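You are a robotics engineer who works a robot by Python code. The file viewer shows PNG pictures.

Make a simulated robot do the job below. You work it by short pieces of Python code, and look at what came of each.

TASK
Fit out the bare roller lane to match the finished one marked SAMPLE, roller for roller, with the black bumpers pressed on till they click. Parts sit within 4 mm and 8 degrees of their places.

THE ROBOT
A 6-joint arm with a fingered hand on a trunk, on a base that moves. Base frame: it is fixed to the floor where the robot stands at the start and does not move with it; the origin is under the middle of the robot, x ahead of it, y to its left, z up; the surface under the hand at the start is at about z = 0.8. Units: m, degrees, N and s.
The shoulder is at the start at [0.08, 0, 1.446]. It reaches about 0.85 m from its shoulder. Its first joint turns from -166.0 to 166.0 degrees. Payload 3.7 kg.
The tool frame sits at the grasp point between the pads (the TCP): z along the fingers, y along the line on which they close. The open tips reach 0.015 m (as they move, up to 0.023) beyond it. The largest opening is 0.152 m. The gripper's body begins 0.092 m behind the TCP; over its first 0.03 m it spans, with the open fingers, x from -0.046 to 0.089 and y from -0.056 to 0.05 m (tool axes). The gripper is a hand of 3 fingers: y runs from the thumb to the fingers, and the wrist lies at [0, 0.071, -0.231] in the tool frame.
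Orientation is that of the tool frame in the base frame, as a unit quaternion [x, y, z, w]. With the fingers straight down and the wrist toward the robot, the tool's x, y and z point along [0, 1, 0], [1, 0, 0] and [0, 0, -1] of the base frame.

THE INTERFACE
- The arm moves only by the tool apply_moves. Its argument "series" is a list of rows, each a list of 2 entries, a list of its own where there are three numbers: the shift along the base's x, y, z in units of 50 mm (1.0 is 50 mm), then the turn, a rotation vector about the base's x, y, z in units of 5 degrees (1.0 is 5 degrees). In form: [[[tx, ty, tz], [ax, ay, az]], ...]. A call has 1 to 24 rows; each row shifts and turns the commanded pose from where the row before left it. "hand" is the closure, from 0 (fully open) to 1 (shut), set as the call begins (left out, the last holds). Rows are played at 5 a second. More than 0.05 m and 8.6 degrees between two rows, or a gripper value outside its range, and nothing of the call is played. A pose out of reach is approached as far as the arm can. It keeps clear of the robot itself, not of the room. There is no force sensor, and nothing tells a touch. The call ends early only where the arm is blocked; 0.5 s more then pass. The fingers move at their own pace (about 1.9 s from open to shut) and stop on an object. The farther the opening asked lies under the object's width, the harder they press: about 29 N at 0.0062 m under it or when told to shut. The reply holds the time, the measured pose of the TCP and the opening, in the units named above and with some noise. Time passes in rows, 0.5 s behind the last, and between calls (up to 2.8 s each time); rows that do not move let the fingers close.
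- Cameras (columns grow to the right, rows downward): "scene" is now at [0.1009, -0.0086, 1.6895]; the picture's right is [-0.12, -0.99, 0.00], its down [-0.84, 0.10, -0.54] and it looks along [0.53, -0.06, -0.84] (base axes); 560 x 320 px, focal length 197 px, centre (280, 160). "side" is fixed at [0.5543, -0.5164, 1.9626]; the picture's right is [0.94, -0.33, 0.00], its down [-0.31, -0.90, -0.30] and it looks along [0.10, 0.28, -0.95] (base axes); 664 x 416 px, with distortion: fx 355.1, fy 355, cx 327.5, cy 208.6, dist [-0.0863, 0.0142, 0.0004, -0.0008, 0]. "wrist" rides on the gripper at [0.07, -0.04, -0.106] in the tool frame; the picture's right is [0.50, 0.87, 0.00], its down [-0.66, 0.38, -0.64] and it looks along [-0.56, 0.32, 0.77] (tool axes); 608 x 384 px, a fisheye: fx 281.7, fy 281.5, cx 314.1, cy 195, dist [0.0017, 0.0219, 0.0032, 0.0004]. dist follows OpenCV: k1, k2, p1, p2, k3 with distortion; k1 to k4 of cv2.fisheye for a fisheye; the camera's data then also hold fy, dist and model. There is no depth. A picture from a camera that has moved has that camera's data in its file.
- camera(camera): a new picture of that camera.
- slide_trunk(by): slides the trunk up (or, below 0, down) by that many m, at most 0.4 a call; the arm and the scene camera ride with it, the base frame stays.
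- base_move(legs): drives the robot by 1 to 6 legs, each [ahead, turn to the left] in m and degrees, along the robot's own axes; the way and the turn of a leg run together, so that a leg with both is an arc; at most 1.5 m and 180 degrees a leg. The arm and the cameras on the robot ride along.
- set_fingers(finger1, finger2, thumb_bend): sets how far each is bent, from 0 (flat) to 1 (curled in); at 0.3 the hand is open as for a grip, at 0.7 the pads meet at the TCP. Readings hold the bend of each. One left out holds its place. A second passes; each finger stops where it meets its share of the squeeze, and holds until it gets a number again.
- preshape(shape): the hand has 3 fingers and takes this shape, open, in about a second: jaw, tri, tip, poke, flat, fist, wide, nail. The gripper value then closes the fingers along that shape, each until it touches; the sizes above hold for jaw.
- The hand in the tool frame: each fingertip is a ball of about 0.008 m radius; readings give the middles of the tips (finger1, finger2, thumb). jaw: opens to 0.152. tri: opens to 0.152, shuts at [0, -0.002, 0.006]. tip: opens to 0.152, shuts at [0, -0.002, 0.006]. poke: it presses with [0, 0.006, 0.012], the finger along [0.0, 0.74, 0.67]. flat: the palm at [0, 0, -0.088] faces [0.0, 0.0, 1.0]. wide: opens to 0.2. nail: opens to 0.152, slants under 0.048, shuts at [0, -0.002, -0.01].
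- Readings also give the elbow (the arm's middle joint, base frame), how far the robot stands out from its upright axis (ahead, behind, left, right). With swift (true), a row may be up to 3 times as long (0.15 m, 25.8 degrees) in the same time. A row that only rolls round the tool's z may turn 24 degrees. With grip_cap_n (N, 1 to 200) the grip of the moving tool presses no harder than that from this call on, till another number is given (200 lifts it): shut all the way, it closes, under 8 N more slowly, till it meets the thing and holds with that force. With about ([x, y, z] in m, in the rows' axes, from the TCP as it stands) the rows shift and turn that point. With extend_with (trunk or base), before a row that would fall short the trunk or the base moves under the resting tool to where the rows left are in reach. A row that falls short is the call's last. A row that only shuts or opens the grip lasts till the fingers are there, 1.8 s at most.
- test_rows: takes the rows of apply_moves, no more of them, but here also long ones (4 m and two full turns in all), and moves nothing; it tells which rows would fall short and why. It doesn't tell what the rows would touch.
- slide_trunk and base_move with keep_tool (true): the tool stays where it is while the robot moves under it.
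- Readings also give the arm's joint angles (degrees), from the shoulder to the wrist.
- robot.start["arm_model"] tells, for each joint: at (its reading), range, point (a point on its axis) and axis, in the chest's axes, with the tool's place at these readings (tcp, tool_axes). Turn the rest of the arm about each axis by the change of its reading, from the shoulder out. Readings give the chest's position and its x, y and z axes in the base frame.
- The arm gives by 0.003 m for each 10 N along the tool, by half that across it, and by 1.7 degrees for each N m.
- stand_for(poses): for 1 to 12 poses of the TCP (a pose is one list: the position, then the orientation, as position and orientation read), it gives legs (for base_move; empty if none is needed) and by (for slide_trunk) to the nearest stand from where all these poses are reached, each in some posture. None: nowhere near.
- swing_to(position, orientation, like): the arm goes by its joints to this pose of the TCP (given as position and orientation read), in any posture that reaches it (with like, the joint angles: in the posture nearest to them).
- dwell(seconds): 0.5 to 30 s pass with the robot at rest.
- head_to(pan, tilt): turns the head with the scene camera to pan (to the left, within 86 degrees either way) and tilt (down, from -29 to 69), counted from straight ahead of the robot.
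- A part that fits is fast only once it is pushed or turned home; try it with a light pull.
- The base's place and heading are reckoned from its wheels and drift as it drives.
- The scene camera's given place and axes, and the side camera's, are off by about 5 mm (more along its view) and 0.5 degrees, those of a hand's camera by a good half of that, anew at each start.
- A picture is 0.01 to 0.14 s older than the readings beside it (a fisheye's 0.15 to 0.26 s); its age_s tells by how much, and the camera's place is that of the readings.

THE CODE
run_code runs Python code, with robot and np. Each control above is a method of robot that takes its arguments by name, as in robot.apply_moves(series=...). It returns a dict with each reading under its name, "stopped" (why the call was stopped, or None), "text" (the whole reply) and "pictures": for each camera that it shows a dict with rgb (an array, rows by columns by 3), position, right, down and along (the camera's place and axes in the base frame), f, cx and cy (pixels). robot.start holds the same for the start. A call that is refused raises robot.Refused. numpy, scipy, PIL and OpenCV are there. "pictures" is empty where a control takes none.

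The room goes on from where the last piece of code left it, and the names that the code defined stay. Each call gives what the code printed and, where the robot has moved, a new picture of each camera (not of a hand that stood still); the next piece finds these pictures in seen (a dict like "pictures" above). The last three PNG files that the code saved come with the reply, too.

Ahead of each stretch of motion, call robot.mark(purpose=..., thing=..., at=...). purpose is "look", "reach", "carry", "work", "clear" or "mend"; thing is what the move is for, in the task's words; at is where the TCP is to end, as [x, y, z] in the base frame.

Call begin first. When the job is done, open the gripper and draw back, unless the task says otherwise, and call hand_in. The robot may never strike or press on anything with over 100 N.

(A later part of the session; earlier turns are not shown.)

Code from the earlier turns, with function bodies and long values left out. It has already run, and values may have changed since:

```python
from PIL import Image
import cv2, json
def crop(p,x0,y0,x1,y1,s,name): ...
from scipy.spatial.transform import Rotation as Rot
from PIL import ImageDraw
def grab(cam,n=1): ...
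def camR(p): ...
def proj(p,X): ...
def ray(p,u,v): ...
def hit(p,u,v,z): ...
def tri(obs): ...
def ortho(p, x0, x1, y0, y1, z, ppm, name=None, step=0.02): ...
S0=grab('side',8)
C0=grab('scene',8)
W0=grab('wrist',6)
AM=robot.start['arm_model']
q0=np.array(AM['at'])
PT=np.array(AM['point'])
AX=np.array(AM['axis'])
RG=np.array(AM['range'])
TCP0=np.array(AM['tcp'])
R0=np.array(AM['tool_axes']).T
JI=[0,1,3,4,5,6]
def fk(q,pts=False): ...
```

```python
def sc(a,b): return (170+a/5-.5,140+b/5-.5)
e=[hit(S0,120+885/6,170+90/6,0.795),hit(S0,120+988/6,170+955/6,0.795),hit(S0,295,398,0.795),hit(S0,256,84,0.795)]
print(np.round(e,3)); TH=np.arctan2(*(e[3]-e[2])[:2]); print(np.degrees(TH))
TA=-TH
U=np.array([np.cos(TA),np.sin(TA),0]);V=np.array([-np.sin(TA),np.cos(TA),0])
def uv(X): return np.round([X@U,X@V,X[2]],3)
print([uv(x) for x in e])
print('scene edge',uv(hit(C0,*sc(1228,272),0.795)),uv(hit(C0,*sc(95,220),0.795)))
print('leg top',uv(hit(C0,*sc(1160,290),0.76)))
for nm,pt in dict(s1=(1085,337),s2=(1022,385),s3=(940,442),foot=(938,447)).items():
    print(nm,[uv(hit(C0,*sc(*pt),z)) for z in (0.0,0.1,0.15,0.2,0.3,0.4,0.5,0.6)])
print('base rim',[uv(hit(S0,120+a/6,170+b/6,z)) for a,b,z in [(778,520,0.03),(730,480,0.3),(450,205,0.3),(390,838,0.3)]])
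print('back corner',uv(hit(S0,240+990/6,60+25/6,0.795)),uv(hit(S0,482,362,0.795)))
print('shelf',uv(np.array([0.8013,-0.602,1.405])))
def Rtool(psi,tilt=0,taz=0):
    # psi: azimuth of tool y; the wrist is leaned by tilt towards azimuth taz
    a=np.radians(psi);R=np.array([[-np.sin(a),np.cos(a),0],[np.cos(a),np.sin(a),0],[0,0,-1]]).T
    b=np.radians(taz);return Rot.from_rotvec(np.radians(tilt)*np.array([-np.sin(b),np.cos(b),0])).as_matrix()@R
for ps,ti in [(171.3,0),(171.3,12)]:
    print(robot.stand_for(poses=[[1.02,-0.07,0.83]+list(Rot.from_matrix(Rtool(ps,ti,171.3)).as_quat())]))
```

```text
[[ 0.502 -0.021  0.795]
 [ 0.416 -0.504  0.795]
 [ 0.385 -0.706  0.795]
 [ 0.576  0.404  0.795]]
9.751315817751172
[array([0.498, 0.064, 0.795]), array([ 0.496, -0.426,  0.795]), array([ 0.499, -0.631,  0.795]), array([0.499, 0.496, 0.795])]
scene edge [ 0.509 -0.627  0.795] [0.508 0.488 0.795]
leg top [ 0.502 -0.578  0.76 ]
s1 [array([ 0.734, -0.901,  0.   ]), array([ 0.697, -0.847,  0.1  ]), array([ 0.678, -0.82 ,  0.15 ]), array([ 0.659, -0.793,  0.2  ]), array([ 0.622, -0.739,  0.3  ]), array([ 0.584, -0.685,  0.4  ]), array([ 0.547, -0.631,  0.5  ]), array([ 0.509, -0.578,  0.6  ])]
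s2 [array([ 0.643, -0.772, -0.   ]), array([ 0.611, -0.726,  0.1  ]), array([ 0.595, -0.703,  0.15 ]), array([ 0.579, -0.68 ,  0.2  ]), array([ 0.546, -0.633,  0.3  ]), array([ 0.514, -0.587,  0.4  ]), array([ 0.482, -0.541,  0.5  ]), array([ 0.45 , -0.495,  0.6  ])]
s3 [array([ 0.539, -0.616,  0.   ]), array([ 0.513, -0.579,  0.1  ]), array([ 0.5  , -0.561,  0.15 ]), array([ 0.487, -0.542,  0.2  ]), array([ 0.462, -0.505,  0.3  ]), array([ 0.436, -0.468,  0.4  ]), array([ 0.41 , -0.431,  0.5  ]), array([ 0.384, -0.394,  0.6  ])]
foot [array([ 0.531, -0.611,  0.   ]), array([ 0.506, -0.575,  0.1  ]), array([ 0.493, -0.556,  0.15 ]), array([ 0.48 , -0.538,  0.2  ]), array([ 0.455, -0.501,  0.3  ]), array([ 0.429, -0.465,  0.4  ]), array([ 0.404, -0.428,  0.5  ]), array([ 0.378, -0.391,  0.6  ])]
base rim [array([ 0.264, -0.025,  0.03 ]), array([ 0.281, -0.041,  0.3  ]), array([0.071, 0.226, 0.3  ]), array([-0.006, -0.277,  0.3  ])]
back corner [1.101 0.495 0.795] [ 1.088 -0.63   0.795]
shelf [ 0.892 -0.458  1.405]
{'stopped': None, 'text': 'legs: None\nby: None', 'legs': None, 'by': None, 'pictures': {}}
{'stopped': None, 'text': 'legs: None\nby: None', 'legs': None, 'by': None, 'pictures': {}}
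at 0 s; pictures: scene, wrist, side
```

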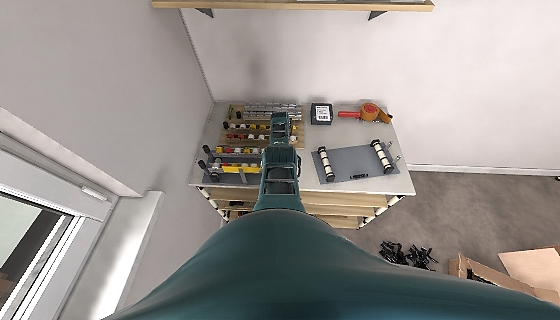

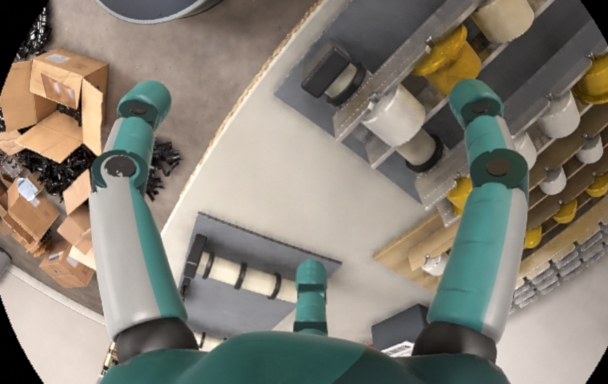

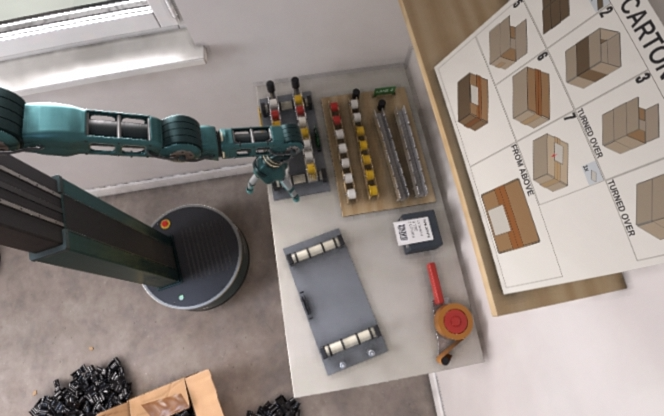

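```python
TAd=np.degrees(TA)
def XY(u,v,z): return u*U+v*V+np.array([0,0,z])
def orthoF(p,O,ang,a0,a1,b0,b1,z,ppm,name=None,step=0.02,grid=False):
    A=np.array([np.cos(np.radians(ang)),np.sin(np.radians(ang)),0]);B=np.array([-A[1],A[0],0]);O=np.array([O[0],O[1],0])
    H=int((a1-a0)*ppm);W=int((b1-b0)*ppm)
    X=O+(a1-np.arange(H)/ppm)[:,None,None]*A+(b1-np.arange(W)/ppm)[None,:,None]*B+np.array([0,0,z])
    w=proj(p,X).astype(np.float32)
    im=Image.fromarray(cv2.remap(p['rgb'],w[...,0],w[...,1],cv2.INTER_CUBIC)); d=ImageDraw.Draw(im)
    for x in np.arange(np.ceil(a0/step)*step,a1,step): r=(a1-x)*ppm; d.line([0,r,10,r],fill='cyan'); d.text((12,r-5),'%.2f'%x,fill='cyan')
    for y in np.arange(np.ceil(b0/step)*step,b1,step): c=(b1-y)*ppm; d.line([c,0,c,10],fill='cyan'); d.text((c-12,12),'%.2f'%y,fill='cyan')
    if name: im.save(name)
    return im
orthoF(S0,(0,0),TAd,0.48,1.12,-0.62,0.5,0.84,1400,'a.png',0.05)
# analytic IK (chest frame)
p_z,R_z,L_z=fk(np.zeros(7),True)
SH=np.array([0.0799,0,0]);WR_T=R_z.T@(L_z[4]-p_z)
a1=L_z[2]-SH;a2=L_z[4]-L_z[2];l1=np.hypot(a1[0],a1[2]);l2=np.hypot(a2[0],a2[2])
o1=np.arctan2(a1[0],-a1[2]);o2=np.arctan2(a2[0],-a2[2])
print(WR_T,l1,l2,np.degrees([o1,o2]))
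def ik(p,R,ch,hd):
    Rz=Rot.from_euler('z',hd,degrees=True).as_matrix()
    p=Rz.T@(np.asarray(p)-ch);R=Rz.T@R
    w=p+R@WR_T-SH;az=np.arctan2(w[1],w[0]);r=np.hypot(w[0],w[1]);d=np.hypot(r,w[2])
    c=(d*d-l1*l1-l2*l2)/(2*l1*l2)
    if abs(c)>1: return None,d
    e=np.arccos(c);q4=e+o1-o2
    q2=np.arctan2(r,-w[2])-np.arctan2(l2*np.sin(e),l1+l2*np.cos(e))-o1
    Ra=Rot.from_euler('z',az).as_matrix()@Rot.from_euler('y',-(q2+q4)).as_matrix()
    M=Ra.T@R@R_z.T   # = Rz(-q5) Ry(-q6) Rz(-q7)
    a,b,c=Rot.from_matrix(M).as_euler('ZYZ',degrees=True)
    return np.array([-np.degrees(az),np.degrees(q2),0,np.degrees(q4),-a,-b,-c]),d
print(ik(robot.start['position'],Rot.from_quat(robot.start['orientation']).as_matrix(),np.array([0,0,1.4465]),0))
```

```text
[ 2.08629549e-06  7.06998948e-02 -2.30600088e-01] 0.3430501208493188 0.264052055739545 [ 5.85721045 -7.62037972]
(array([   7.10845473,   51.33279849,    0.        ,   22.25969899,
         -4.86275985, -113.39746321,   -7.38456535]), np.float64(0.6053503774549045))
at 0 s; pictures: a.png
```

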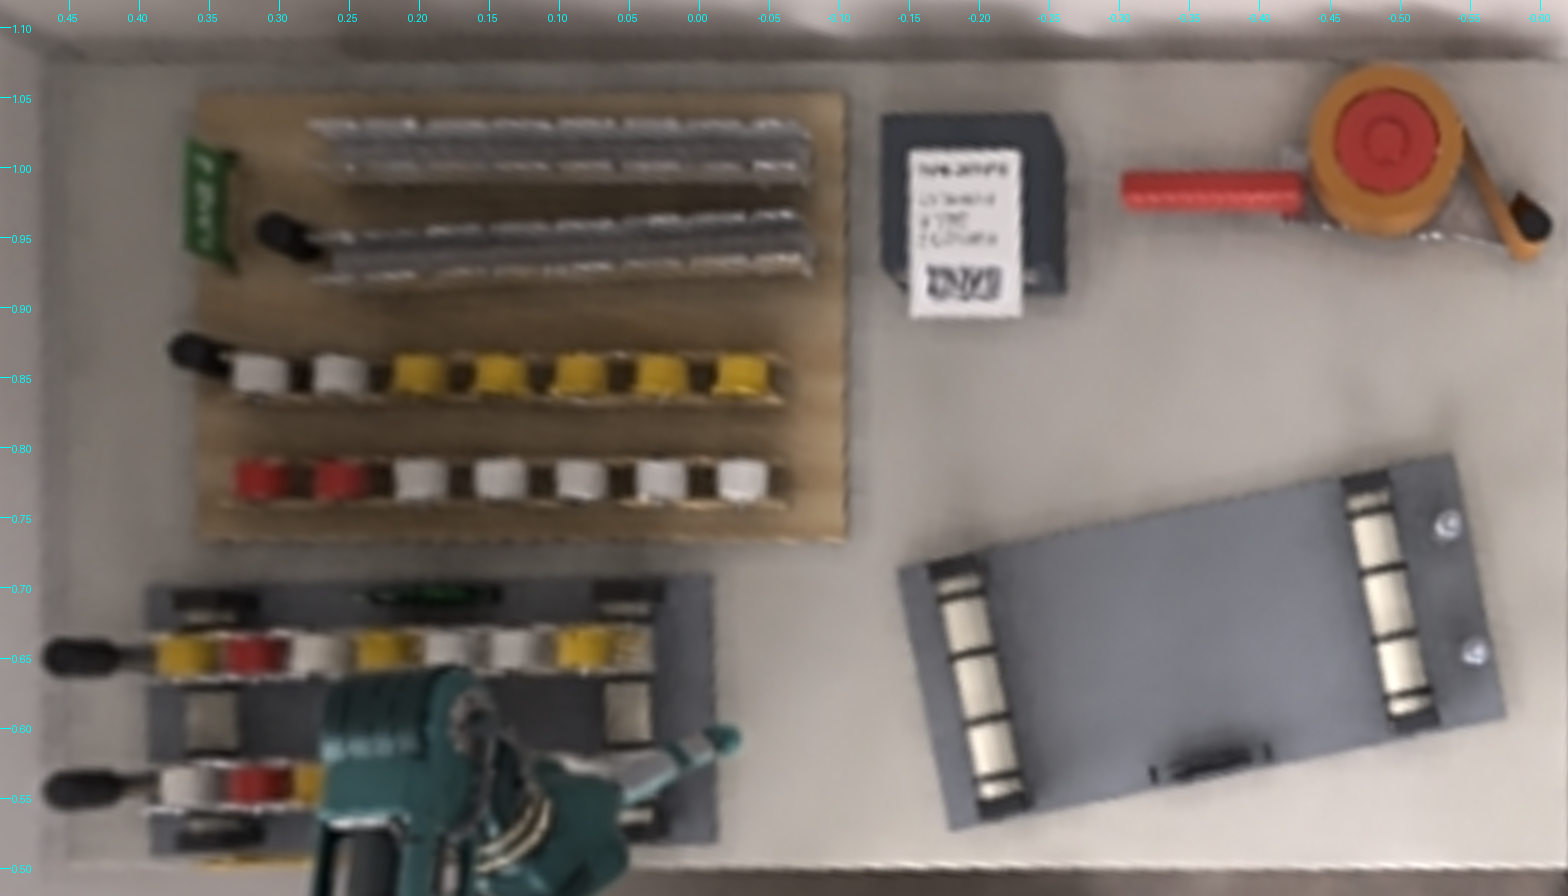

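```python
def sb(a,b): return (185+a/6-.5,85+b/6-.5)
def sa(a,b): return (240+a/6-.5,60+b/6-.5)
for n,o in dict(sign=[(S0,*sa(112,283)),(C0,*sb(222,487))],bumpN=[(S0,*sa(180,143)),(C0,*sb(95,462))],bumpF=[(S0,*sa(328,120)),(C0,*sb(122,372))],
  postN=[(S0,270+505/7-.5,215+1050/7-.5),(C0,*sb(1284,432))],postF=[(S0,270+710/7-.5,215+966/7-.5),(C0,*sb(1236,345))],
  redF=[(S0,*sa(362,300)),(C0,*sb(262,392))],trayred=[(S0,*sa(566,282)),(C0,*sb(272,305))],
  pipeL=[(S0,270+322/7-.5,215+243/7-.5),(C0,*sb(848,462))],pipeR=[(S0,270+560/7-.5,215+885/7-.5),(C0,*sb(1182,416))]).items():
    X,e=tri(o);print(n,X.round(3),uv(X),e)
cur={}
def upd(r):
    cur['p']=np.array(r['position']);cur['R']=Rot.from_quat(r['orientation']).as_matrix();cur['q']=np.array(r['joint angles'])
    cur['ch']=np.array(r['chest position']);cur['hd']=r['robot x, y, heading'][2];cur['r']=r;return r
upd(robot.start)
cmd={'p':cur['p'].copy(),'R':cur['R'].copy()}
def rows_of(ps,Rs,p0=None,R0_=None):
    p=cmd['p'] if p0 is None else p0;R=cmd['R'] if R0_ is None else R0_;out=[]
    for a,b in zip(ps,Rs):
        out.append([((a-p)/0.05).tolist(),(Rot.from_matrix(b@R.T).as_rotvec(degrees=True)/5).tolist()]);p=a;R=b
    return out
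n=14;s=np.linspace(0,1,n+1)[1:];s=s*s*(3-2*s)*0.4+s*0.6
p1=np.array([0.57,0.13,1.03])
ps=[cur['p']+(p1-cur['p'])*np.array([t,t**1.5,1-(1-t)**2]) for t in s];Rs=[Rtool(90*t) for t in s]
for a,b in zip(ps,Rs): q,d=ik(a,b,cur['ch'],0);print(a.round(3),None if q is None else q.round(),round(d,3))
print(robot.test_rows(series=rows_of(ps,Rs))['text'])
```

```text
sign [0.558 0.185 0.965] [0.519 0.277 0.965] [array([ 0.2, -1.1]), array([0.7, 0.5])]
bumpN [0.621 0.295 0.921] [0.562 0.396 0.921] [array([ 0.1, -0.9]), array([0.6, 0.4])]
bumpF [0.707 0.283 0.918] [0.649 0.399 0.918] [array([ 0.1, -0.8]), array([0.5, 0.4])]
postN [ 0.554 -0.646  0.892] [ 0.656 -0.543  0.892] [array([ 0.8, -1.5]), array([1. , 0.5])]
postF [ 0.643 -0.644  0.893] [ 0.743 -0.525  0.893] [array([ 0.7, -1.4]), array([0.8, 0.4])]
redF [0.693 0.176 0.892] [0.653 0.291 0.892] [array([ 0.2, -1. ]), array([0.6, 0.4])]
trayred [0.82  0.177 0.849] [0.778 0.314 0.849] [array([ 0.3, -1.6]), array([0.8, 0.6])]
pipeL [ 0.59  -0.302  0.854] [ 0.633 -0.197  0.854] [array([ 0.6, -1.2]), array([0.7, 0.5])]
pipeR [ 0.599 -0.595  0.857] [ 0.691 -0.485  0.857] [array([ 0.9, -1.8]), array([1.1, 0.6])]
[ 0.536 -0.063  0.933] [   6.   48.    0.   31.   -8. -119.  -12.] 0.6
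[ 0.538 -0.058  0.945] [   5.   47.    0.   37.  -11. -122.  -17.] 0.595
[ 0.541 -0.051  0.957] [   3.   46.    0.   42.  -15. -125.  -24.] 0.589
[ 0.543 -0.041  0.97 ] [   2.   45.    0.   46.  -19. -127.  -31.] 0.583
[ 0.546 -0.028  0.982] [  -1.   44.    0.   50.  -24. -128.  -38.] 0.577
[ 0.549 -0.013  0.993] [  -3.   44.    0.   54.  -28. -129.  -46.] 0.571
[0.552 0.004 1.003] [  -6.   44.    0.   56.  -31. -129.  -53.] 0.566
[0.555 0.022 1.012] [  -9.   43.    0.   58.  -34. -128.  -59.] 0.562
[0.558 0.042 1.018] [ -11.   43.    0.   60.  -37. -126.  -65.] 0.559
[0.561 0.061 1.023] [ -14.   44.    0.   61.  -39. -124.  -70.] 0.557
[0.564 0.081 1.027] [ -16.   44.    0.   61.  -40. -122.  -74.] 0.557
[0.566 0.099 1.029] [ -19.   44.    0.   61.  -40. -119.  -78.] 0.558
[0.568 0.116 1.03 ] [ -21.   45.    0.   60.  -41. -117.  -80.] 0.559
[0.57 0.13 1.03] [ -22.   45.    0.   59.  -41. -115.  -82.] 0.56
would fall short: row 1, 2, 3, 4, 5, 6, 7, 8, 10 (row 1: joint 5 at its end (1 is at the shoulder); short by 0.006 m and 2.0 degrees; another posture of the arm reaches the last pose; with extend_with the robot looks for a place from which the rows are in reach)
fingertips at the last pose, as now bent (base frame): [[0.496, 0.172, 1.024], [0.642, 0.172, 1.024], [0.569, 0.046, 1.024]]
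at 0 s; pictures: scene, wrist, side
```

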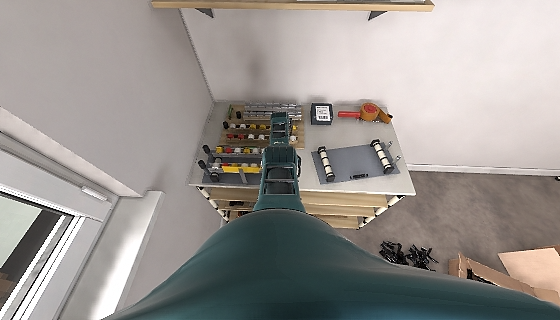

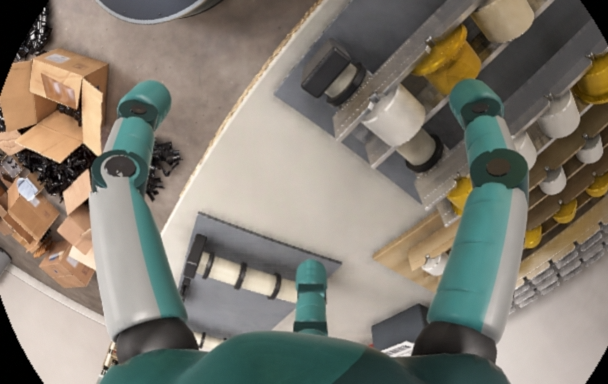

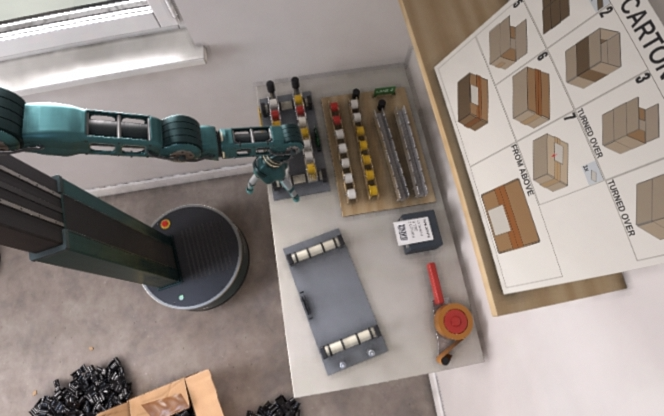

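```python
def margin(q):
    if q is None: return -99
    return min(min(q[i]-RG[i][0],RG[i][1]-q[i]) for i in JI)
def elbow(q,ch,hd):
    L=fk(q,True)[2];return Rot.from_euler('z',hd,degrees=True).apply(L[2])+ch
Rs=[Rtool(90*t,20*(1-(1-t)**3),180) for t in s]
p1=np.array([0.60,0.11,1.03])
ps=[cur['p']+(p1-cur['p'])*np.array([t**.7,t**1.5,1-(1-t)**2]) for t in s]
for a,b in zip(ps,Rs): q,d=ik(a,b,cur['ch'],0);print(a.round(3),None if q is None else q.round(),round(d,3))
print(robot.test_rows(series=rows_of(ps,Rs))['text'])
def stand(us,vs,zs,h=0):
    hd=TAd+h;c=XY(us,vs,zs)-0.08*np.array([np.cos(np.radians(hd)),np.sin(np.radians(hd)),0]);return c,hd
def rep(n,u,v,z,psi,t,taz,st):
    q,d=ik(XY(u,v,z),Rtool(psi+TAd,t,taz+TAd),*st)
    print(n,psi,t,round(d,3),None if q is None else (q.round()[JI],round(margin(q)),uv(elbow(q,*st))))
for zs in (1.15,1.22):
    st=stand(0.295,0.03,zs);print('zs',zs)
    rep('trayNR',.777,-.03,.845,90,10,90,st);rep('trayN.256',.777,.256,.845,90,10,90,st);rep('trayF.085',.852,.085,.845,90,10,90,st)
    rep('trayF.313',.852,.313,.845,-90,10,-90,st);rep('trayF.142',.852,.142,.845,-90,10,-90,st)
    rep('laneF1',.734,-.475,.89,102,10,102,st);rep('laneN7',.587,-.217,.89,102,10,102,st);rep('laneN1',.644,-.494,.89,102,10,102,st)
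    rep('laneN7',.587,-.217,.89,-78,10,-78,st);rep('laneF7',.677,-.198,.89,-78,10,-78,st);rep('laneN6',.597,-.263,.89,-78,10,-78,st)
```

```text
[ 0.542 -0.063  0.933] [   6.   46.    0.   37.   -8. -120.  -12.] 0.594
[ 0.548 -0.059  0.945] [   5.   42.    0.   48.  -11. -123.  -18.] 0.58
[ 0.554 -0.052  0.957] [   4.   39.    0.   57.  -15. -124.  -24.] 0.565
[ 0.559 -0.043  0.97 ] [   2.   37.    0.   64.  -19. -125.  -30.] 0.551
[ 0.565 -0.032  0.982] [  -0.   35.    0.   69.  -23. -125.  -37.] 0.538
[ 0.57  -0.018  0.993] [  -3.   34.    0.   74.  -27. -124.  -43.] 0.527
[ 0.575 -0.003  1.003] [  -6.   33.    0.   77.  -31. -122.  -49.] 0.518
[0.579 0.013 1.012] [  -8.   33.    0.   79.  -34. -120.  -54.] 0.513
[0.584 0.031 1.018] [ -11.   33.    0.   80.  -37. -118.  -59.] 0.51
[0.588 0.048 1.023] [ -14.   33.    0.   80.  -40. -115.  -64.] 0.509
[0.592 0.066 1.027] [ -16.   33.    0.   80.  -42. -112.  -68.] 0.509
[0.595 0.082 1.029] [ -19.   33.    0.   79.  -44. -110.  -71.] 0.511
[0.598 0.097 1.03 ] [ -21.   34.    0.   79.  -45. -107.  -74.] 0.514
[0.6  0.11 1.03] [ -22.   34.    0.   78.  -46. -105.  -76.] 0.516
would fall short: row 1, 2, 3, 4, 5, 6, 7, 8, 9 (row 1: joint 5 at its end (1 is at the shoulder); short by 0.011 m and 4.0 degrees; another posture of the arm reaches the last pose; with extend_with the robot looks for a place from which the rows are in reach)
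fingertips at the last pose, as now bent (base frame): [[0.533, 0.152, 1.0], [0.67, 0.152, 1.05], [0.601, 0.026, 1.025]]
zs 1.15
trayNR 90 10 0.493 (array([  -6.,   43.,   86.,  -59., -118., -119.]), -3, array([0.552, 0.056, 0.924]))
trayN.256 90 10 0.594 (array([ -35.,   65.,   37.,  -50., -124.,  -76.]), -9, array([0.561, 0.215, 1.038]))
trayF.085 90 10 0.588 (array([ -16.,   63.,   43.,  -53., -112.,  -92.]), 3, array([0.601, 0.121, 1.025]))
trayF.313 -90 10 0.59 (array([-17.,  64.,  41.,  47., -86., 112.]), 29, array([0.602, 0.125, 1.029]))
trayF.142 -90 10 0.564 (array([  -0.,   56.,   57.,   52., -105.,  108.]), 10, array([0.598, 0.031, 0.989]))
laneF1 102 10 0.578 (array([  44.,   64.,   50.,  -27.,  -71., -147.]), 25, array([ 0.528, -0.192,  1.032]))
laneN7 102 10 0.307 (array([  27.,   28.,  134.,  -42., -118., -165.]), -3, array([ 0.465, -0.058,  0.866]))
laneN1 102 10 0.531 (array([  52.,   54.,   72.,  -20.,  -80., -159.]), 13, array([ 0.478, -0.204,  0.979]))
laneN7 -78 10 0.476 (array([  48.,   46.,   91.,   97., -158.,  118.]), -43, array([ 0.474, -0.171,  0.938]))
laneF7 -78 10 0.528 (array([  40.,   54.,   73.,   72., -150.,   97.]), -35, array([ 0.523, -0.158,  0.976]))
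laneN6 -78 10 0.518 (array([  51.,   52.,   77.,   79., -159.,   96.]), -44, array([ 0.478, -0.195,  0.967]))
zs 1.22
trayNR 90 10 0.51 (array([  -6.,   38.,   80.,  -55., -111., -108.]), 4, array([0.53 , 0.054, 0.971]))
trayN.256 90 10 0.609 None
trayF.085 90 10 0.603 (array([ -16.,   63.,   28.,  -49., -103.,  -79.]), 12, array([0.601, 0.12 , 1.094]))
trayF.313 -90 10 0.605 (array([-17.,  65.,  23.,  49., -75.,  99.]), 21, array([0.604, 0.126, 1.106]))
trayF.142 -90 10 0.58 (array([ -0.,  53.,  48.,  51., -97.,  99.]), 18, array([0.589, 0.031, 1.043]))
laneF1 102 10 0.587 (array([  44.,   60.,   43.,  -29.,  -62., -142.]), 30, array([ 0.521, -0.186,  1.079]))
laneN7 102 10 0.325 (array([  27.,   17.,  130.,  -38., -106., -154.]), 9, array([ 0.413, -0.031,  0.904]))
laneN1 102 10 0.542 (array([  52.,   49.,   68.,  -21.,  -71., -155.]), 17, array([ 0.467, -0.19 ,  1.021]))
laneN7 -78 10 0.488 (array([  48.,   39.,   87.,   72., -157.,   91.]), -42, array([ 0.456, -0.151,  0.978]))
laneF7 -78 10 0.538 (array([  40.,   48.,   69.,   58., -146.,   80.]), -31, array([ 0.508, -0.146,  1.017]))
laneN6 -78 10 0.528 (array([  51.,   46.,   73.,   57., -155.,   72.]), -40, array([ 0.465, -0.18 ,  1.008]))
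at 0 s; pictures: scene, wrist, side
```

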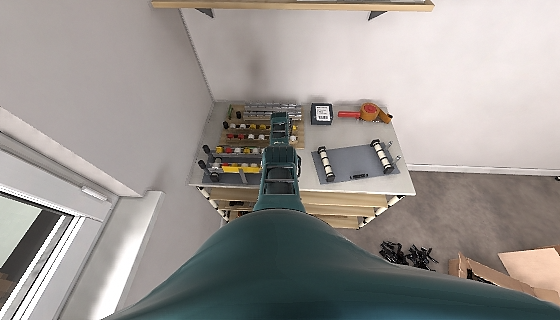

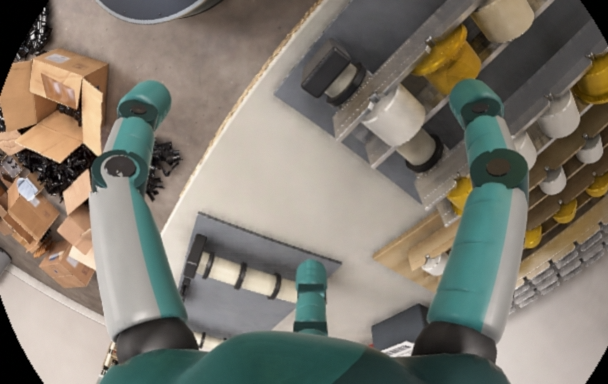

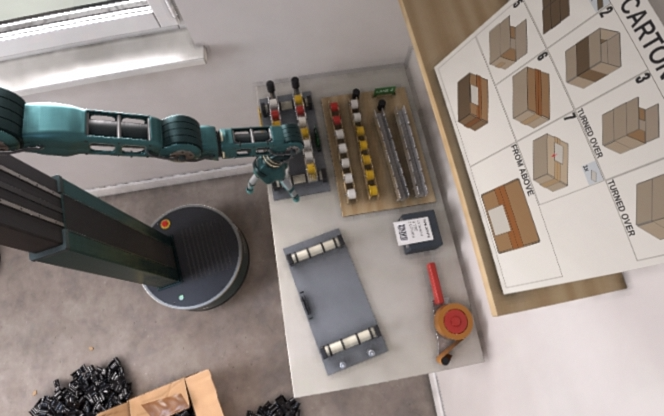

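```python
def feas(u,v,z,psi,t,taz,st,up=0.04):
    for dz in (0,up):
        q,d=ik(XY(u,v,z+dz),Rtool(psi+TAd,t,taz+TAd),*st)
        if q is None or d>0.599 or margin(q)<3: return False
    return True
tv=[.313,.256,.199,.142,.085,.028,-.03]
trayS=[(.777,v) for v in tv]+[(.852,v) for v in tv]
laneS=[(.644-.0095*i,-.494+.046*i) for i in range(7)]+[(.734-.0095*i,-.475+.046*i) for i in range(7)]
opts={'a':(-90,90),'b':(90,-90),'e':(-150,-90),'f':(150,90),'g':(30,90),'h':(-30,-90)}
def table(st,ts=(6,15,25,35)):
    for k,(psi,th) in opts.items():
        a=''.join((lambda L:str(L[0]) if L else '.')([i for i,t in enumerate(ts) if feas(u,v,.845,psi,t,th+180,st)])+(' ' if j==6 else '') for j,(u,v) in enumerate(trayS))
        b=''.join((lambda L:str(L[0]) if L else '.')([i for i,t in enumerate(ts) if feas(u,v,.89,psi+11.7,t,th+191.7,st)])+(' ' if j==6 else '') for j,(u,v) in enumerate(laneS))
        if a.strip('. ') or b.strip('. '): print('  ',k,'tray',a,'| lane',b)
for vs in (-0.25,-0.15,-0.05,0.05,0.15):
    for zs in (1.18,1.26,1.34):
        print(vs,zs);table(stand(0.295,vs,zs))
```

```text
-0.25 1.18
   a tray ..10000 .....00 | lane ....... .......
   b tray ....... ....... | lane 12233.. 01223..
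   f tray .320000 ...3100 | lane ....... .......
-0.25 1.26
   a tray ...0000 ....... | lane ....... .......
   b tray ....... ....... | lane 00123.. 00012..
   e tray ...0... ....... | lane 3...... 0223333
   f tray ..31000 ....210 | lane ....... ...2003
-0.25 1.34
   a tray .....00 ....... | lane ....... .......
   b tray ....... ....... | lane 00001.. 000002.
   e tray ....... ....... | lane 0000000 0000000
   f tray ...2100 .....31 | lane 0....00 ....000
-0.15 1.18
   a tray 2000001 ...1000 | lane ....... .......
   b tray ....... ....... | lane 0112233 0011223
   e tray .....10 .....00 | lane ....... 3......
   f tray 2100000 .320000 | lane ....... 0......
-0.15 1.26
   a tray .100000 .....00 | lane ....... .......
   b tray ....... ....... | lane 0000123 0000112
   e tray ......0 .....00 | lane 33..... 0022333
   f tray 3100000 ..31000 | lane 00..... 0....3.
-0.15 1.34
   a tray ...0000 ....... | lane ....... .......
   b tray ......0 ....... | lane 0000001 0000000
   e tray ......0 .....00 | lane 0011100 0000000
   f tray .310000 ....200 | lane 0000... 00.....
-0.05 1.18
   a tray 000012. .200000 | lane ....... .......
   b tray ....... ......1 | lane 0001222 0000112
   e tray ...2000 ...0000 | lane ....... 03.....
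   f tray 0000000 2000000 | lane 00..... 000....
-0.05 1.26
   a tray 0000002 ...0000 | lane ....... .......
   b tray ....... ....... | lane 0000011 0000001
   e tray ....000 ...0000 | lane 023.... 1002233
   f tray 0000000 3100000 | lane 00000.. 0000...
-0.05 1.34
   a tray .000000 ....... | lane ....... .......
   b tray .....00 ....... | lane 0000000 0000000
   e tray ....000 ...0000 | lane 0001111 1000000
   f tray 2000000 ..20000 | lane 000000. .0000..
   g tray ....... ....... | lane .0..... .......
0.05 1.18
   a tray 0012... 000001. | lane ....... .......
   b tray ......2 ....100 | lane 0000012 1000001
   e tray .200000 ..00000 | lane 20..... 3103...
   f tray 0000000 0000000 | lane .000... ..000..
0.05 1.26
   a tray 00002.. ..000.. | lane ....... .......
   b tray .....20 .....00 | lane 0000000 1000000
   e tray ..00000 ..00000 | lane 21133.. 3200123
   f tray 0000000 0000000 | lane .00000. ..0000.
   g tray ....... ....... | lane ..0.... .......
0.05 1.34
   a tray 0000000 ....... | lane ....... .......
   b tray ...0000 ....... | lane 1000000 .100000
   e tray ..00000 ..00000 | lane 3100122 .310000
   f tray 0000000 2100000 | lane ..00000 ...0000
   g tray ....... ....... | lane ...0... ....0..
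   h tray ....... ....... | lane .3..... .......
0.15 1.18
   a tray 123.... 0001... | lane ....... .......
   b tray ....310 ...1000 | lane 2100000 .210000
   e tray 1000000 0000000 | lane .320... ..210..
   f tray 0000001 0000000 | lane ...000. ....000
0.15 1.26
   a tray 001.... 0000... | lane ....... .......
   b tray ....000 ...0000 | lane 3100000 .310000
   e tray 0000000 0000000 | lane .32123. ..32002
   f tray 000000. 0000000 | lane ...0000 ....000
   g tray ....... ....... | lane ....0.. .......
   h tray ....... ....... | lane ..3.... .......
0.15 1.34
   a tray 000000. ....... | lane ....... .......
   b tray .000000 ....... | lane .310000 ..31000
   e tray 0000000 0000000 | lane ..31001 ...2100
   f tray 000000. 0000000 | lane ....000 ....000
   g tray ....... ....... | lane .....0. ......0
   h tray ....... ....... | lane ...3... .......
at 0 s; pictures: none, as the robot has not moved
```

```python
def rq(u,v,z,psi,t,taz,st):
    q,d=ik(XY(u,v,z),Rtool(psi+TAd,t,taz+TAd),*st)
    return '%.3f '%d+('-' if q is None else str(q.round()[JI].astype(int).tolist()))
for vs in (0.05,0.1,0.13,0.16):
  for zs in (1.12,1.25):
    st=stand(0.295,vs,zs);print('vs',vs,'zs',zs)
    print('  far rail ',rq(1.008,.10,.82,180,15,180,st),'| lane',rq(.697,-.338,.865,191.7,15,191.7,st),'| flip',rq(.713,-.336,.865,11.7,15,11.7,st))
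    print('  near rail',rq(.937,.10,.82,183,3,183,st),'| lane',rq(.607,-.357,.865,191.7,3,191.7,st))
```

```text
vs 0.05 zs 1.12
  far rail  0.595 [-5, 65, 37, -5, -47, -173] | lane 0.501 [56, 49, 83, 50, -99, 136] | flip 0.654 -
  near rail 0.566 [-5, 58, 56, -1, -71, -178] | lane 0.484 [61, 49, 89, 46, -114, 135]
vs 0.05 zs 1.25
  far rail  0.629 - | lane 0.530 [56, 39, 73, 50, -86, 120] | flip 0.676 -
  near rail 0.597 [-5, 55, 34, -2, -47, -178] | lane 0.508 [61, 37, 81, 41, -100, 121]
vs 0.1 zs 1.12
  far rail  0.593 [0, 64, 39, 0, -48, 180] | lane 0.543 [59, 56, 67, 51, -95, 127] | flip 0.683 -
  near rail 0.564 [0, 58, 57, 2, -72, 177] | lane 0.528 [64, 55, 73, 44, -109, 127]
vs 0.1 zs 1.25
  far rail  0.627 - | lane 0.570 [59, 48, 54, 51, -82, 111] | flip 0.704 -
  near rail 0.595 [0, 54, 36, 3, -48, 175] | lane 0.550 [64, 46, 64, 42, -95, 114]
vs 0.13 zs 1.12
  far rail  0.594 [3, 64, 38, 3, -47, 176] | lane 0.568 [61, 61, 55, 51, -92, 121] | flip 0.701 -
  near rail 0.565 [4, 58, 57, 5, -72, 174] | lane 0.555 [65, 60, 62, 44, -105, 121]
vs 0.13 zs 1.25
  far rail  0.628 - | lane 0.594 [61, 56, 37, 53, -78, 103] | flip 0.722 -
  near rail 0.596 [4, 55, 35, 6, -47, 171] | lane 0.576 [65, 52, 50, 42, -91, 108]
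vs 0.16 zs 1.12
  far rail  0.596 [6, 65, 36, 7, -46, 172] | lane 0.595 [62, 69, 37, 52, -86, 112] | flip 0.720 -
  near rail 0.568 [7, 59, 55, 7, -71, 171] | lane 0.582 [67, 67, 47, 43, -100, 115]
vs 0.16 zs 1.25
  far rail  0.630 - | lane 0.619 - | flip 0.741 -
  near rail 0.599 [7, 56, 33, 9, -46, 167] | lane 0.603 [67, 63, 27, 42, -82, 99]
at 0 s; pictures: none, as the robot has not moved
```

```python
def fkw(q,ch=None,hd=None,pts=False):
    ch=cur['ch'] if ch is None else ch;hd=cur['hd'] if hd is None else hd
    Rz=Rot.from_euler('z',hd,degrees=True).as_matrix();p,R,L=fk(q,True)
    return (Rz@p+ch,Rz@R,[Rz@l+ch for l in L]) if pts else (Rz@p+ch,Rz@R)
# obstacles as boxes in the table frame: u0,u1,v0,v1,z0,z1
OB={'table':(.498,1.1,-.63,.5,.7,.797),'sample':(.505,.71,.0,.41,.79,.90),'sbump':(.54,.67,.38,.415,.79,.925),'ssign':(.505,.54,.08,.29,.79,.968),
    'wall':(1.09,1.3,-2,2,0,3),'lwall':(-1,1.3,.495,.7,0,3),'shelf':(.88,1.1,-.47,.5,1.27,1.9),'printer':(.89,1.05,-.27,-.12,.79,.92),'tape':(.92,1.08,-.62,-.29,.79,.88),
    'tray':(.74,1.06,-.1,.37,.79,.86),'lane':(.53,.79,-.57,-.15,.79,.90)}
def dbox(X,b):
    t=np.stack([X@U,X@V,X[...,2]],-1);lo=np.array(b[0::2]);hi=np.array(b[1::2])
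    return np.linalg.norm(np.maximum(0,np.maximum(lo-t,t-hi)),axis=-1)
def seg(a,b,n=10): return a+(b-a)*np.linspace(0,1,n)[:,None]
def clear(q,ch=None,hd=None,tips=None):
    p,R,L=fkw(q,ch,hd,True)
    parts={'upper':(seg(L[1],L[2]),.062),'fore':(seg(L[2],L[4]),.052),'wrist':(seg(L[4],p+R@np.array([0,0,-.13]),5),.052),'cam':((p+R@np.array([.07,-.04,-.112]))[None],.028)}
    if tips is not None: parts['tips']=(p+np.array(tips)@R.T,.01)
    return {k:min((float(dbox(X,b).min()-r),n) for n,b in OB.items()) for k,(X,r) in parts.items()}
def resample(P,RR,vmax=.04,wmax=7.5,ease=2):
    d=[0]
    for i in range(1,len(P)): d.append(d[-1]+max(np.linalg.norm(P[i]-P[i-1])/vmax,Rot.from_matrix(RR[i]@RR[i-1].T).magnitude()*57.296/wmax,1e-9))
    d=np.array(d);n=int(np.ceil(d[-1]-1e-6))+(ease if d[-1]>1 else 0);n=max(n,1)
    w=np.minimum(1,np.minimum(np.arange(n)+.6,n-np.arange(n)-.4)/(ease+.01)) if ease else np.ones(n)
    while (w/w.sum()*d[-1]).max()>1.05:
        n+=1;w=np.minimum(1,np.minimum(np.arange(n)+.6,n-np.arange(n)-.4)/(ease+.01))
    s=np.clip(np.cumsum(w)/w.sum()*d[-1],0,d[-1])
    from scipy.spatial.transform import Slerp
    P=np.array(P);return list(np.stack([np.interp(s,d,P[:,k]) for k in range(3)],-1)),list(Slerp(d,Rot.from_matrix(np.array(RR)))(s).as_matrix())
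def check(ps,Rs,tips=None,ch=None,hd=None,verbose=False):
    ch=cur['ch'] if ch is None else ch;hd=cur['hd'] if hd is None else hd
    W={};mm=99;dm=0;qp=None;jump=0
    for a,b in zip(ps,Rs):
        q,d=ik(a,b,ch,hd);dm=max(dm,d);mm=min(mm,margin(q))
        if q is None: continue
        if qp is not None: jump=max(jump,np.abs(q-qp).max())
        qp=q;c=clear(q,ch,hd,tips)
        if verbose: print(uv(a),q.round()[JI],round(d,3))
        for k in c: W[k]=min(W.get(k,(9,'')),c[k])
    print('rows',len(ps),'margin %.1f dmax %.3f jump %.0f'%(mm,dm,jump),{k:(round(v[0],3),v[1]) for k,v in W.items()},'end q',None if qp is None else qp.round()[JI])
    return mm,dm,W
def jpath(qs,n=40):
    qs=np.array(qs,float);t=np.linspace(0,1,n)
    from math import comb
    m=len(qs)-1;Q=sum(comb(m,i)*(t**i*(1-t)**(m-i))[:,None]*qs[i] for i in range(m+1))
    F=[fkw(q) for q in Q];return [f[0] for f in F],[f[1] for f in F]
def play(ps,Rs,hand=None,**kw):
    n=len(ps);k=int(np.ceil(n/24));idx=np.array_split(np.arange(n),k)
    for ii in idx:
        rows=rows_of([ps[i] for i in ii],[Rs[i] for i in ii])
        a=dict(series=rows,**kw)
        if hand is not None: a['hand']=hand
        r=upd(robot.apply_moves(**a));cmd['p']=np.array(ps[ii[-1]]);cmd['R']=np.array(Rs[ii[-1]])
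        if r['stopped']: print('STOPPED',r['text']);break
    print('t',r['time'],'err',((cur['p']-cmd['p'])*1000).round(1),Rot.from_matrix(cur['R']@cmd['R'].T).as_rotvec(degrees=True).round(2),'q',cur['q'][JI],'chest',cur['ch'],'bend',r['bend'],'open',r['opening'])
    return r
OPEN=[[.073,.042,.006],[-.073,.042,.006],[0,-.084,.006]]
RL1=Rtool(-100+TAd,28,180+TAd);pL1=XY(.725,.23,1.045)
qL1,d=ik(pL1,RL1,cur['ch'],0);print(qL1,d)
qs0=ik(cur['p'],cur['R'],cur['ch'],0)[0]
qm=(qs0+qL1)/2;qm[5]+=8;qm[0]+=6
ps,Rs=resample(*jpath([qs0,qm,qL1]))
check(ps,Rs,OPEN,verbose=True)
print(robot.test_rows(series=rows_of(ps,Rs))['text'])
```

```text
[ -5.74844749  49.59794849   0.          46.0413881   35.61032591
 -56.88253647  95.86364496] 0.5831744144074046
[0.545 0.027 0.922] [   7.   51.   24.   -4. -113.   -6.] 0.605
[0.563 0.028 0.922] [   7.   51.   25.   -3. -110.   -1.] 0.604
[0.586 0.031 0.923] [   7.   51.   26.   -0. -106.    4.] 0.604
[0.607 0.034 0.927] [   7.   51.   27.    2. -102.   10.] 0.603
[0.627 0.038 0.932] [  6.  51.  29.   4. -98.  16.] 0.602
[0.645 0.043 0.938] [  6.  50.  30.   7. -95.  22.] 0.601
[0.662 0.049 0.946] [  5.  50.  31.   9. -91.  28.] 0.6
[0.677 0.056 0.954] [  5.  50.  32.  11. -88.  34.] 0.599
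[0.69  0.064 0.963] [  4.  50.  34.  14. -84.  39.] 0.598
[0.701 0.074 0.972] [  4.  50.  35.  16. -81.  46.] 0.597
[0.711 0.086 0.981] [  3.  50.  36.  18. -77.  52.] 0.595
[0.718 0.1   0.99 ] [  2.  50.  38.  21. -74.  58.] 0.594
[0.724 0.115 0.999] [  1.  50.  39.  23. -71.  64.] 0.592
[0.728 0.133 1.007] [ -0.  50.  40.  26. -68.  70.] 0.591
[0.73  0.153 1.016] [ -1.  50.  42.  28. -65.  76.] 0.589
[0.73  0.176 1.025] [ -3.  50.  43.  30. -62.  83.] 0.587
[0.729 0.201 1.034] [ -4.  50.  45.  33. -60.  89.] 0.585
[0.726 0.222 1.042] [ -5.  50.  46.  35. -58.  94.] 0.584
[0.725 0.23  1.045] [ -6.  50.  46.  36. -57.  96.] 0.583
rows 19 margin 2.1 dmax 0.605 jump 6 {'upper': (0.259, 'ssign'), 'fore': (0.151, 'ssign'), 'wrist': (0.044, 'ssign'), 'cam': (0.025, 'ssign'), 'tips': (-0.01, 'sample')} end q [ -6.  50.  46.  36. -57.  96.]
every row is in reach
fingertips at the last pose, as now bent (base frame): [[0.803, 0.041, 1.07], [0.682, 0.087, 1.003], [0.782, 0.183, 1.047]]
at 0 s; pictures: scene, wrist, side
```

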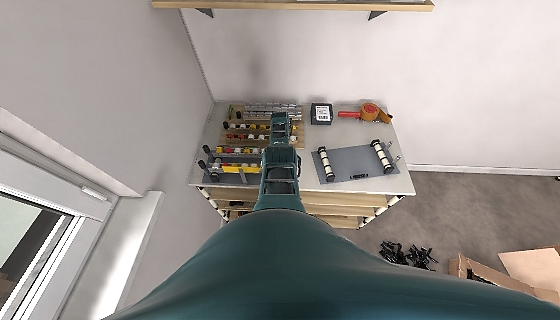

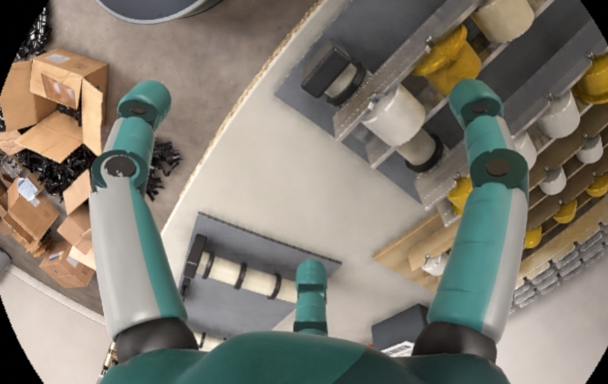

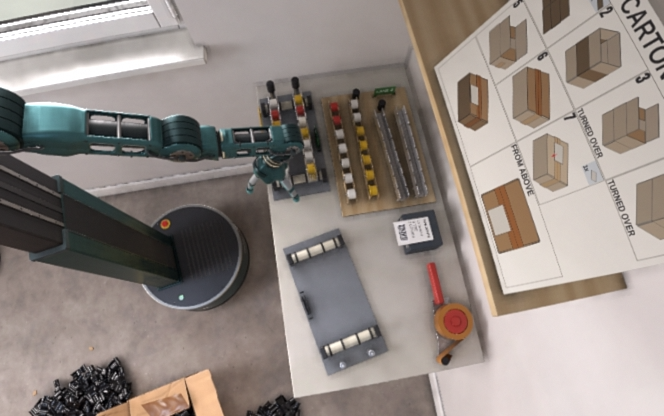

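```python
qa=qs0.copy();qa[1]+=16;qa[5]+=2
qb=qL1.copy();qb[1]+=2;qb[0]+=8;qb[6]-=20;qb[5]-=10
ps,Rs=resample(*jpath([qs0,qa,qb,qL1]))
mm,dm,W=check(ps,Rs,OPEN)
print([round(clear(ik(a,b,cur['ch'],0)[0],tips=OPEN)['tips'][0],3) for a,b in zip(ps,Rs)])
t=robot.test_rows(series=rows_of(ps,Rs))['text'];print(t)
if W['tips'][0]>0.004 and t.startswith('every'):
    robot.mark(purpose='look',thing='SAMPLE lane',at=pL1.tolist())
    play(ps,Rs)
    W1=grab('wrist',4);S1=grab('side',6);C1=grab('scene',6)
    crop(W1,0,0,608,384,2.5,'a.png')
```

```text
rows 20 margin 1.1 dmax 0.605 jump 7 {'upper': (0.261, 'ssign'), 'fore': (0.159, 'ssign'), 'wrist': (0.054, 'ssign'), 'cam': (0.046, 'ssign'), 'tips': (0.015, 'sample')} end q [ -6.  50.  46.  36. -57.  96.]
[0.015, 0.029, 0.038, 0.034, 0.041, 0.057, 0.063, 0.068, 0.074, 0.08, 0.086, 0.093, 0.101, 0.109, 0.112, 0.107, 0.102, 0.098, 0.094, 0.093]
every row is in reach
fingertips at the last pose, as now bent (base frame): [[0.803, 0.041, 1.07], [0.682, 0.087, 1.003], [0.782, 0.183, 1.047]]
t 4.5 err [-1.6 -0.2 -0.9] [-0.2   0.27 -0.25] q [ -6.   49.5  46.4  34.9 -57.   96.7] chest [7.0000e-04 9.0000e-04 1.4465e+00] bend [0.3, 0.3, 0.3] open 0.1519
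at 4 s; pictures: scene, wrist, side, a.png
```

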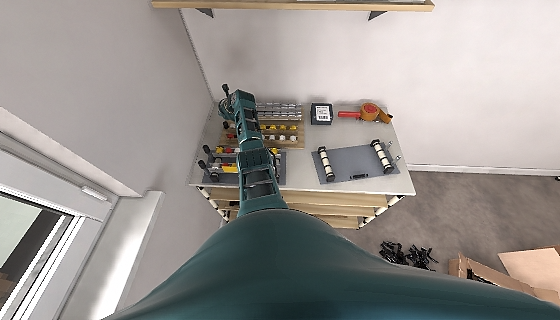

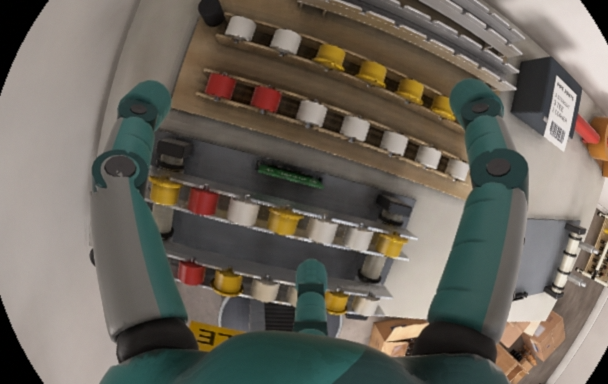

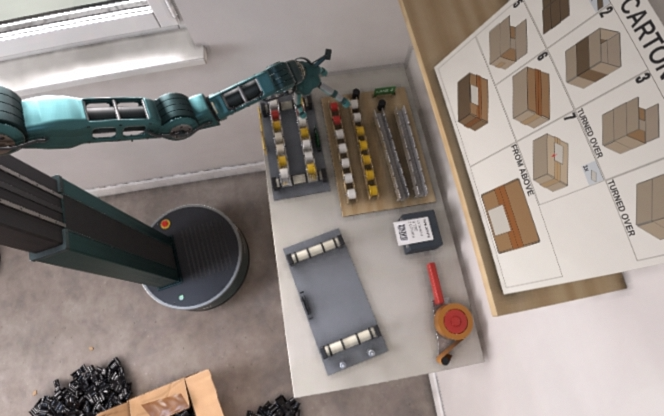

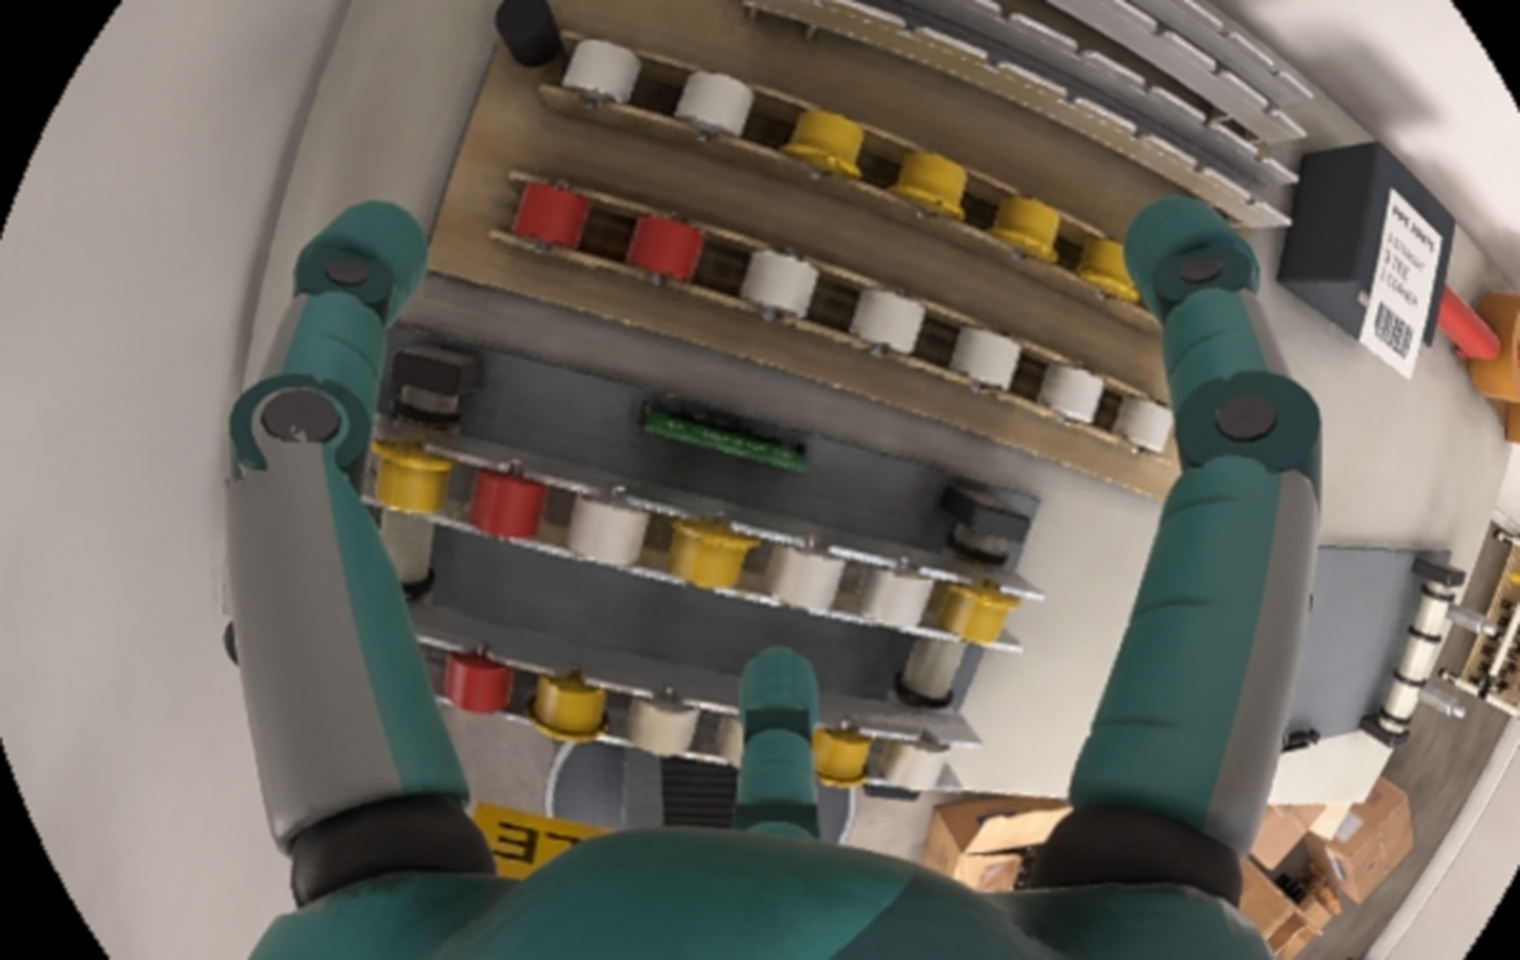

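```python
def look(p,X,fov,name=None,size=(1200,800),up=(0,0,1),marks=None):
    # virtual pinhole view from the camera p toward X; fov = width in m at X
    a=np.asarray(X)-p['position'];D=np.linalg.norm(a);a=a/D;r=np.cross(a,up);r/=np.linalg.norm(r);d=np.cross(a,r);f=size[0]*D/fov
    g=dict(position=p['position'],right=r,down=d,along=a,f=f,cx=size[0]/2,cy=size[1]/2)
    uu,vv=np.meshgrid(np.arange(size[0])-g['cx'],np.arange(size[1])-g['cy'])
    w=proj(p,p['position']+a+uu[...,None]/f*r+vv[...,None]/f*d).astype(np.float32)
    g['rgb']=cv2.remap(p['rgb'],w[...,0],w[...,1],cv2.INTER_CUBIC)
    if name: show(g,name,marks)
    return g
def show(g,name,marks=None,gamma=1):
    im=Image.fromarray((255*(g['rgb']/255.)**gamma).astype(np.uint8));d=ImageDraw.Draw(im)
    for m in (marks or []):
        col='lime'
        if isinstance(m,tuple): m,col=m
        w=proj(g,np.atleast_2d(m))
        if len(w)==1: x,y=w[0];d.line([x-5,y,x+5,y],fill=col);d.line([x,y-5,x,y+5],fill=col)
        else: d.line([tuple(t) for t in w],fill=col)
    if name: im.save(name)
    return im
G1=look(W1,XY(.62,.2,.87),.5,None,(1500,750),up=U);show(G1,'a.png',gamma=.75)
G2=look(W1,XY(.96,.12,.82),.5,None,(1500,600),up=U);show(G2,'b.png',gamma=.75)
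orthoF(S1,(0,0),TAd,0.49,.73,-0.02,0.46,0.885,3000,'c.png',0.02)
```

```text
at 4 s; pictures: a.png, b.png, c.png
```

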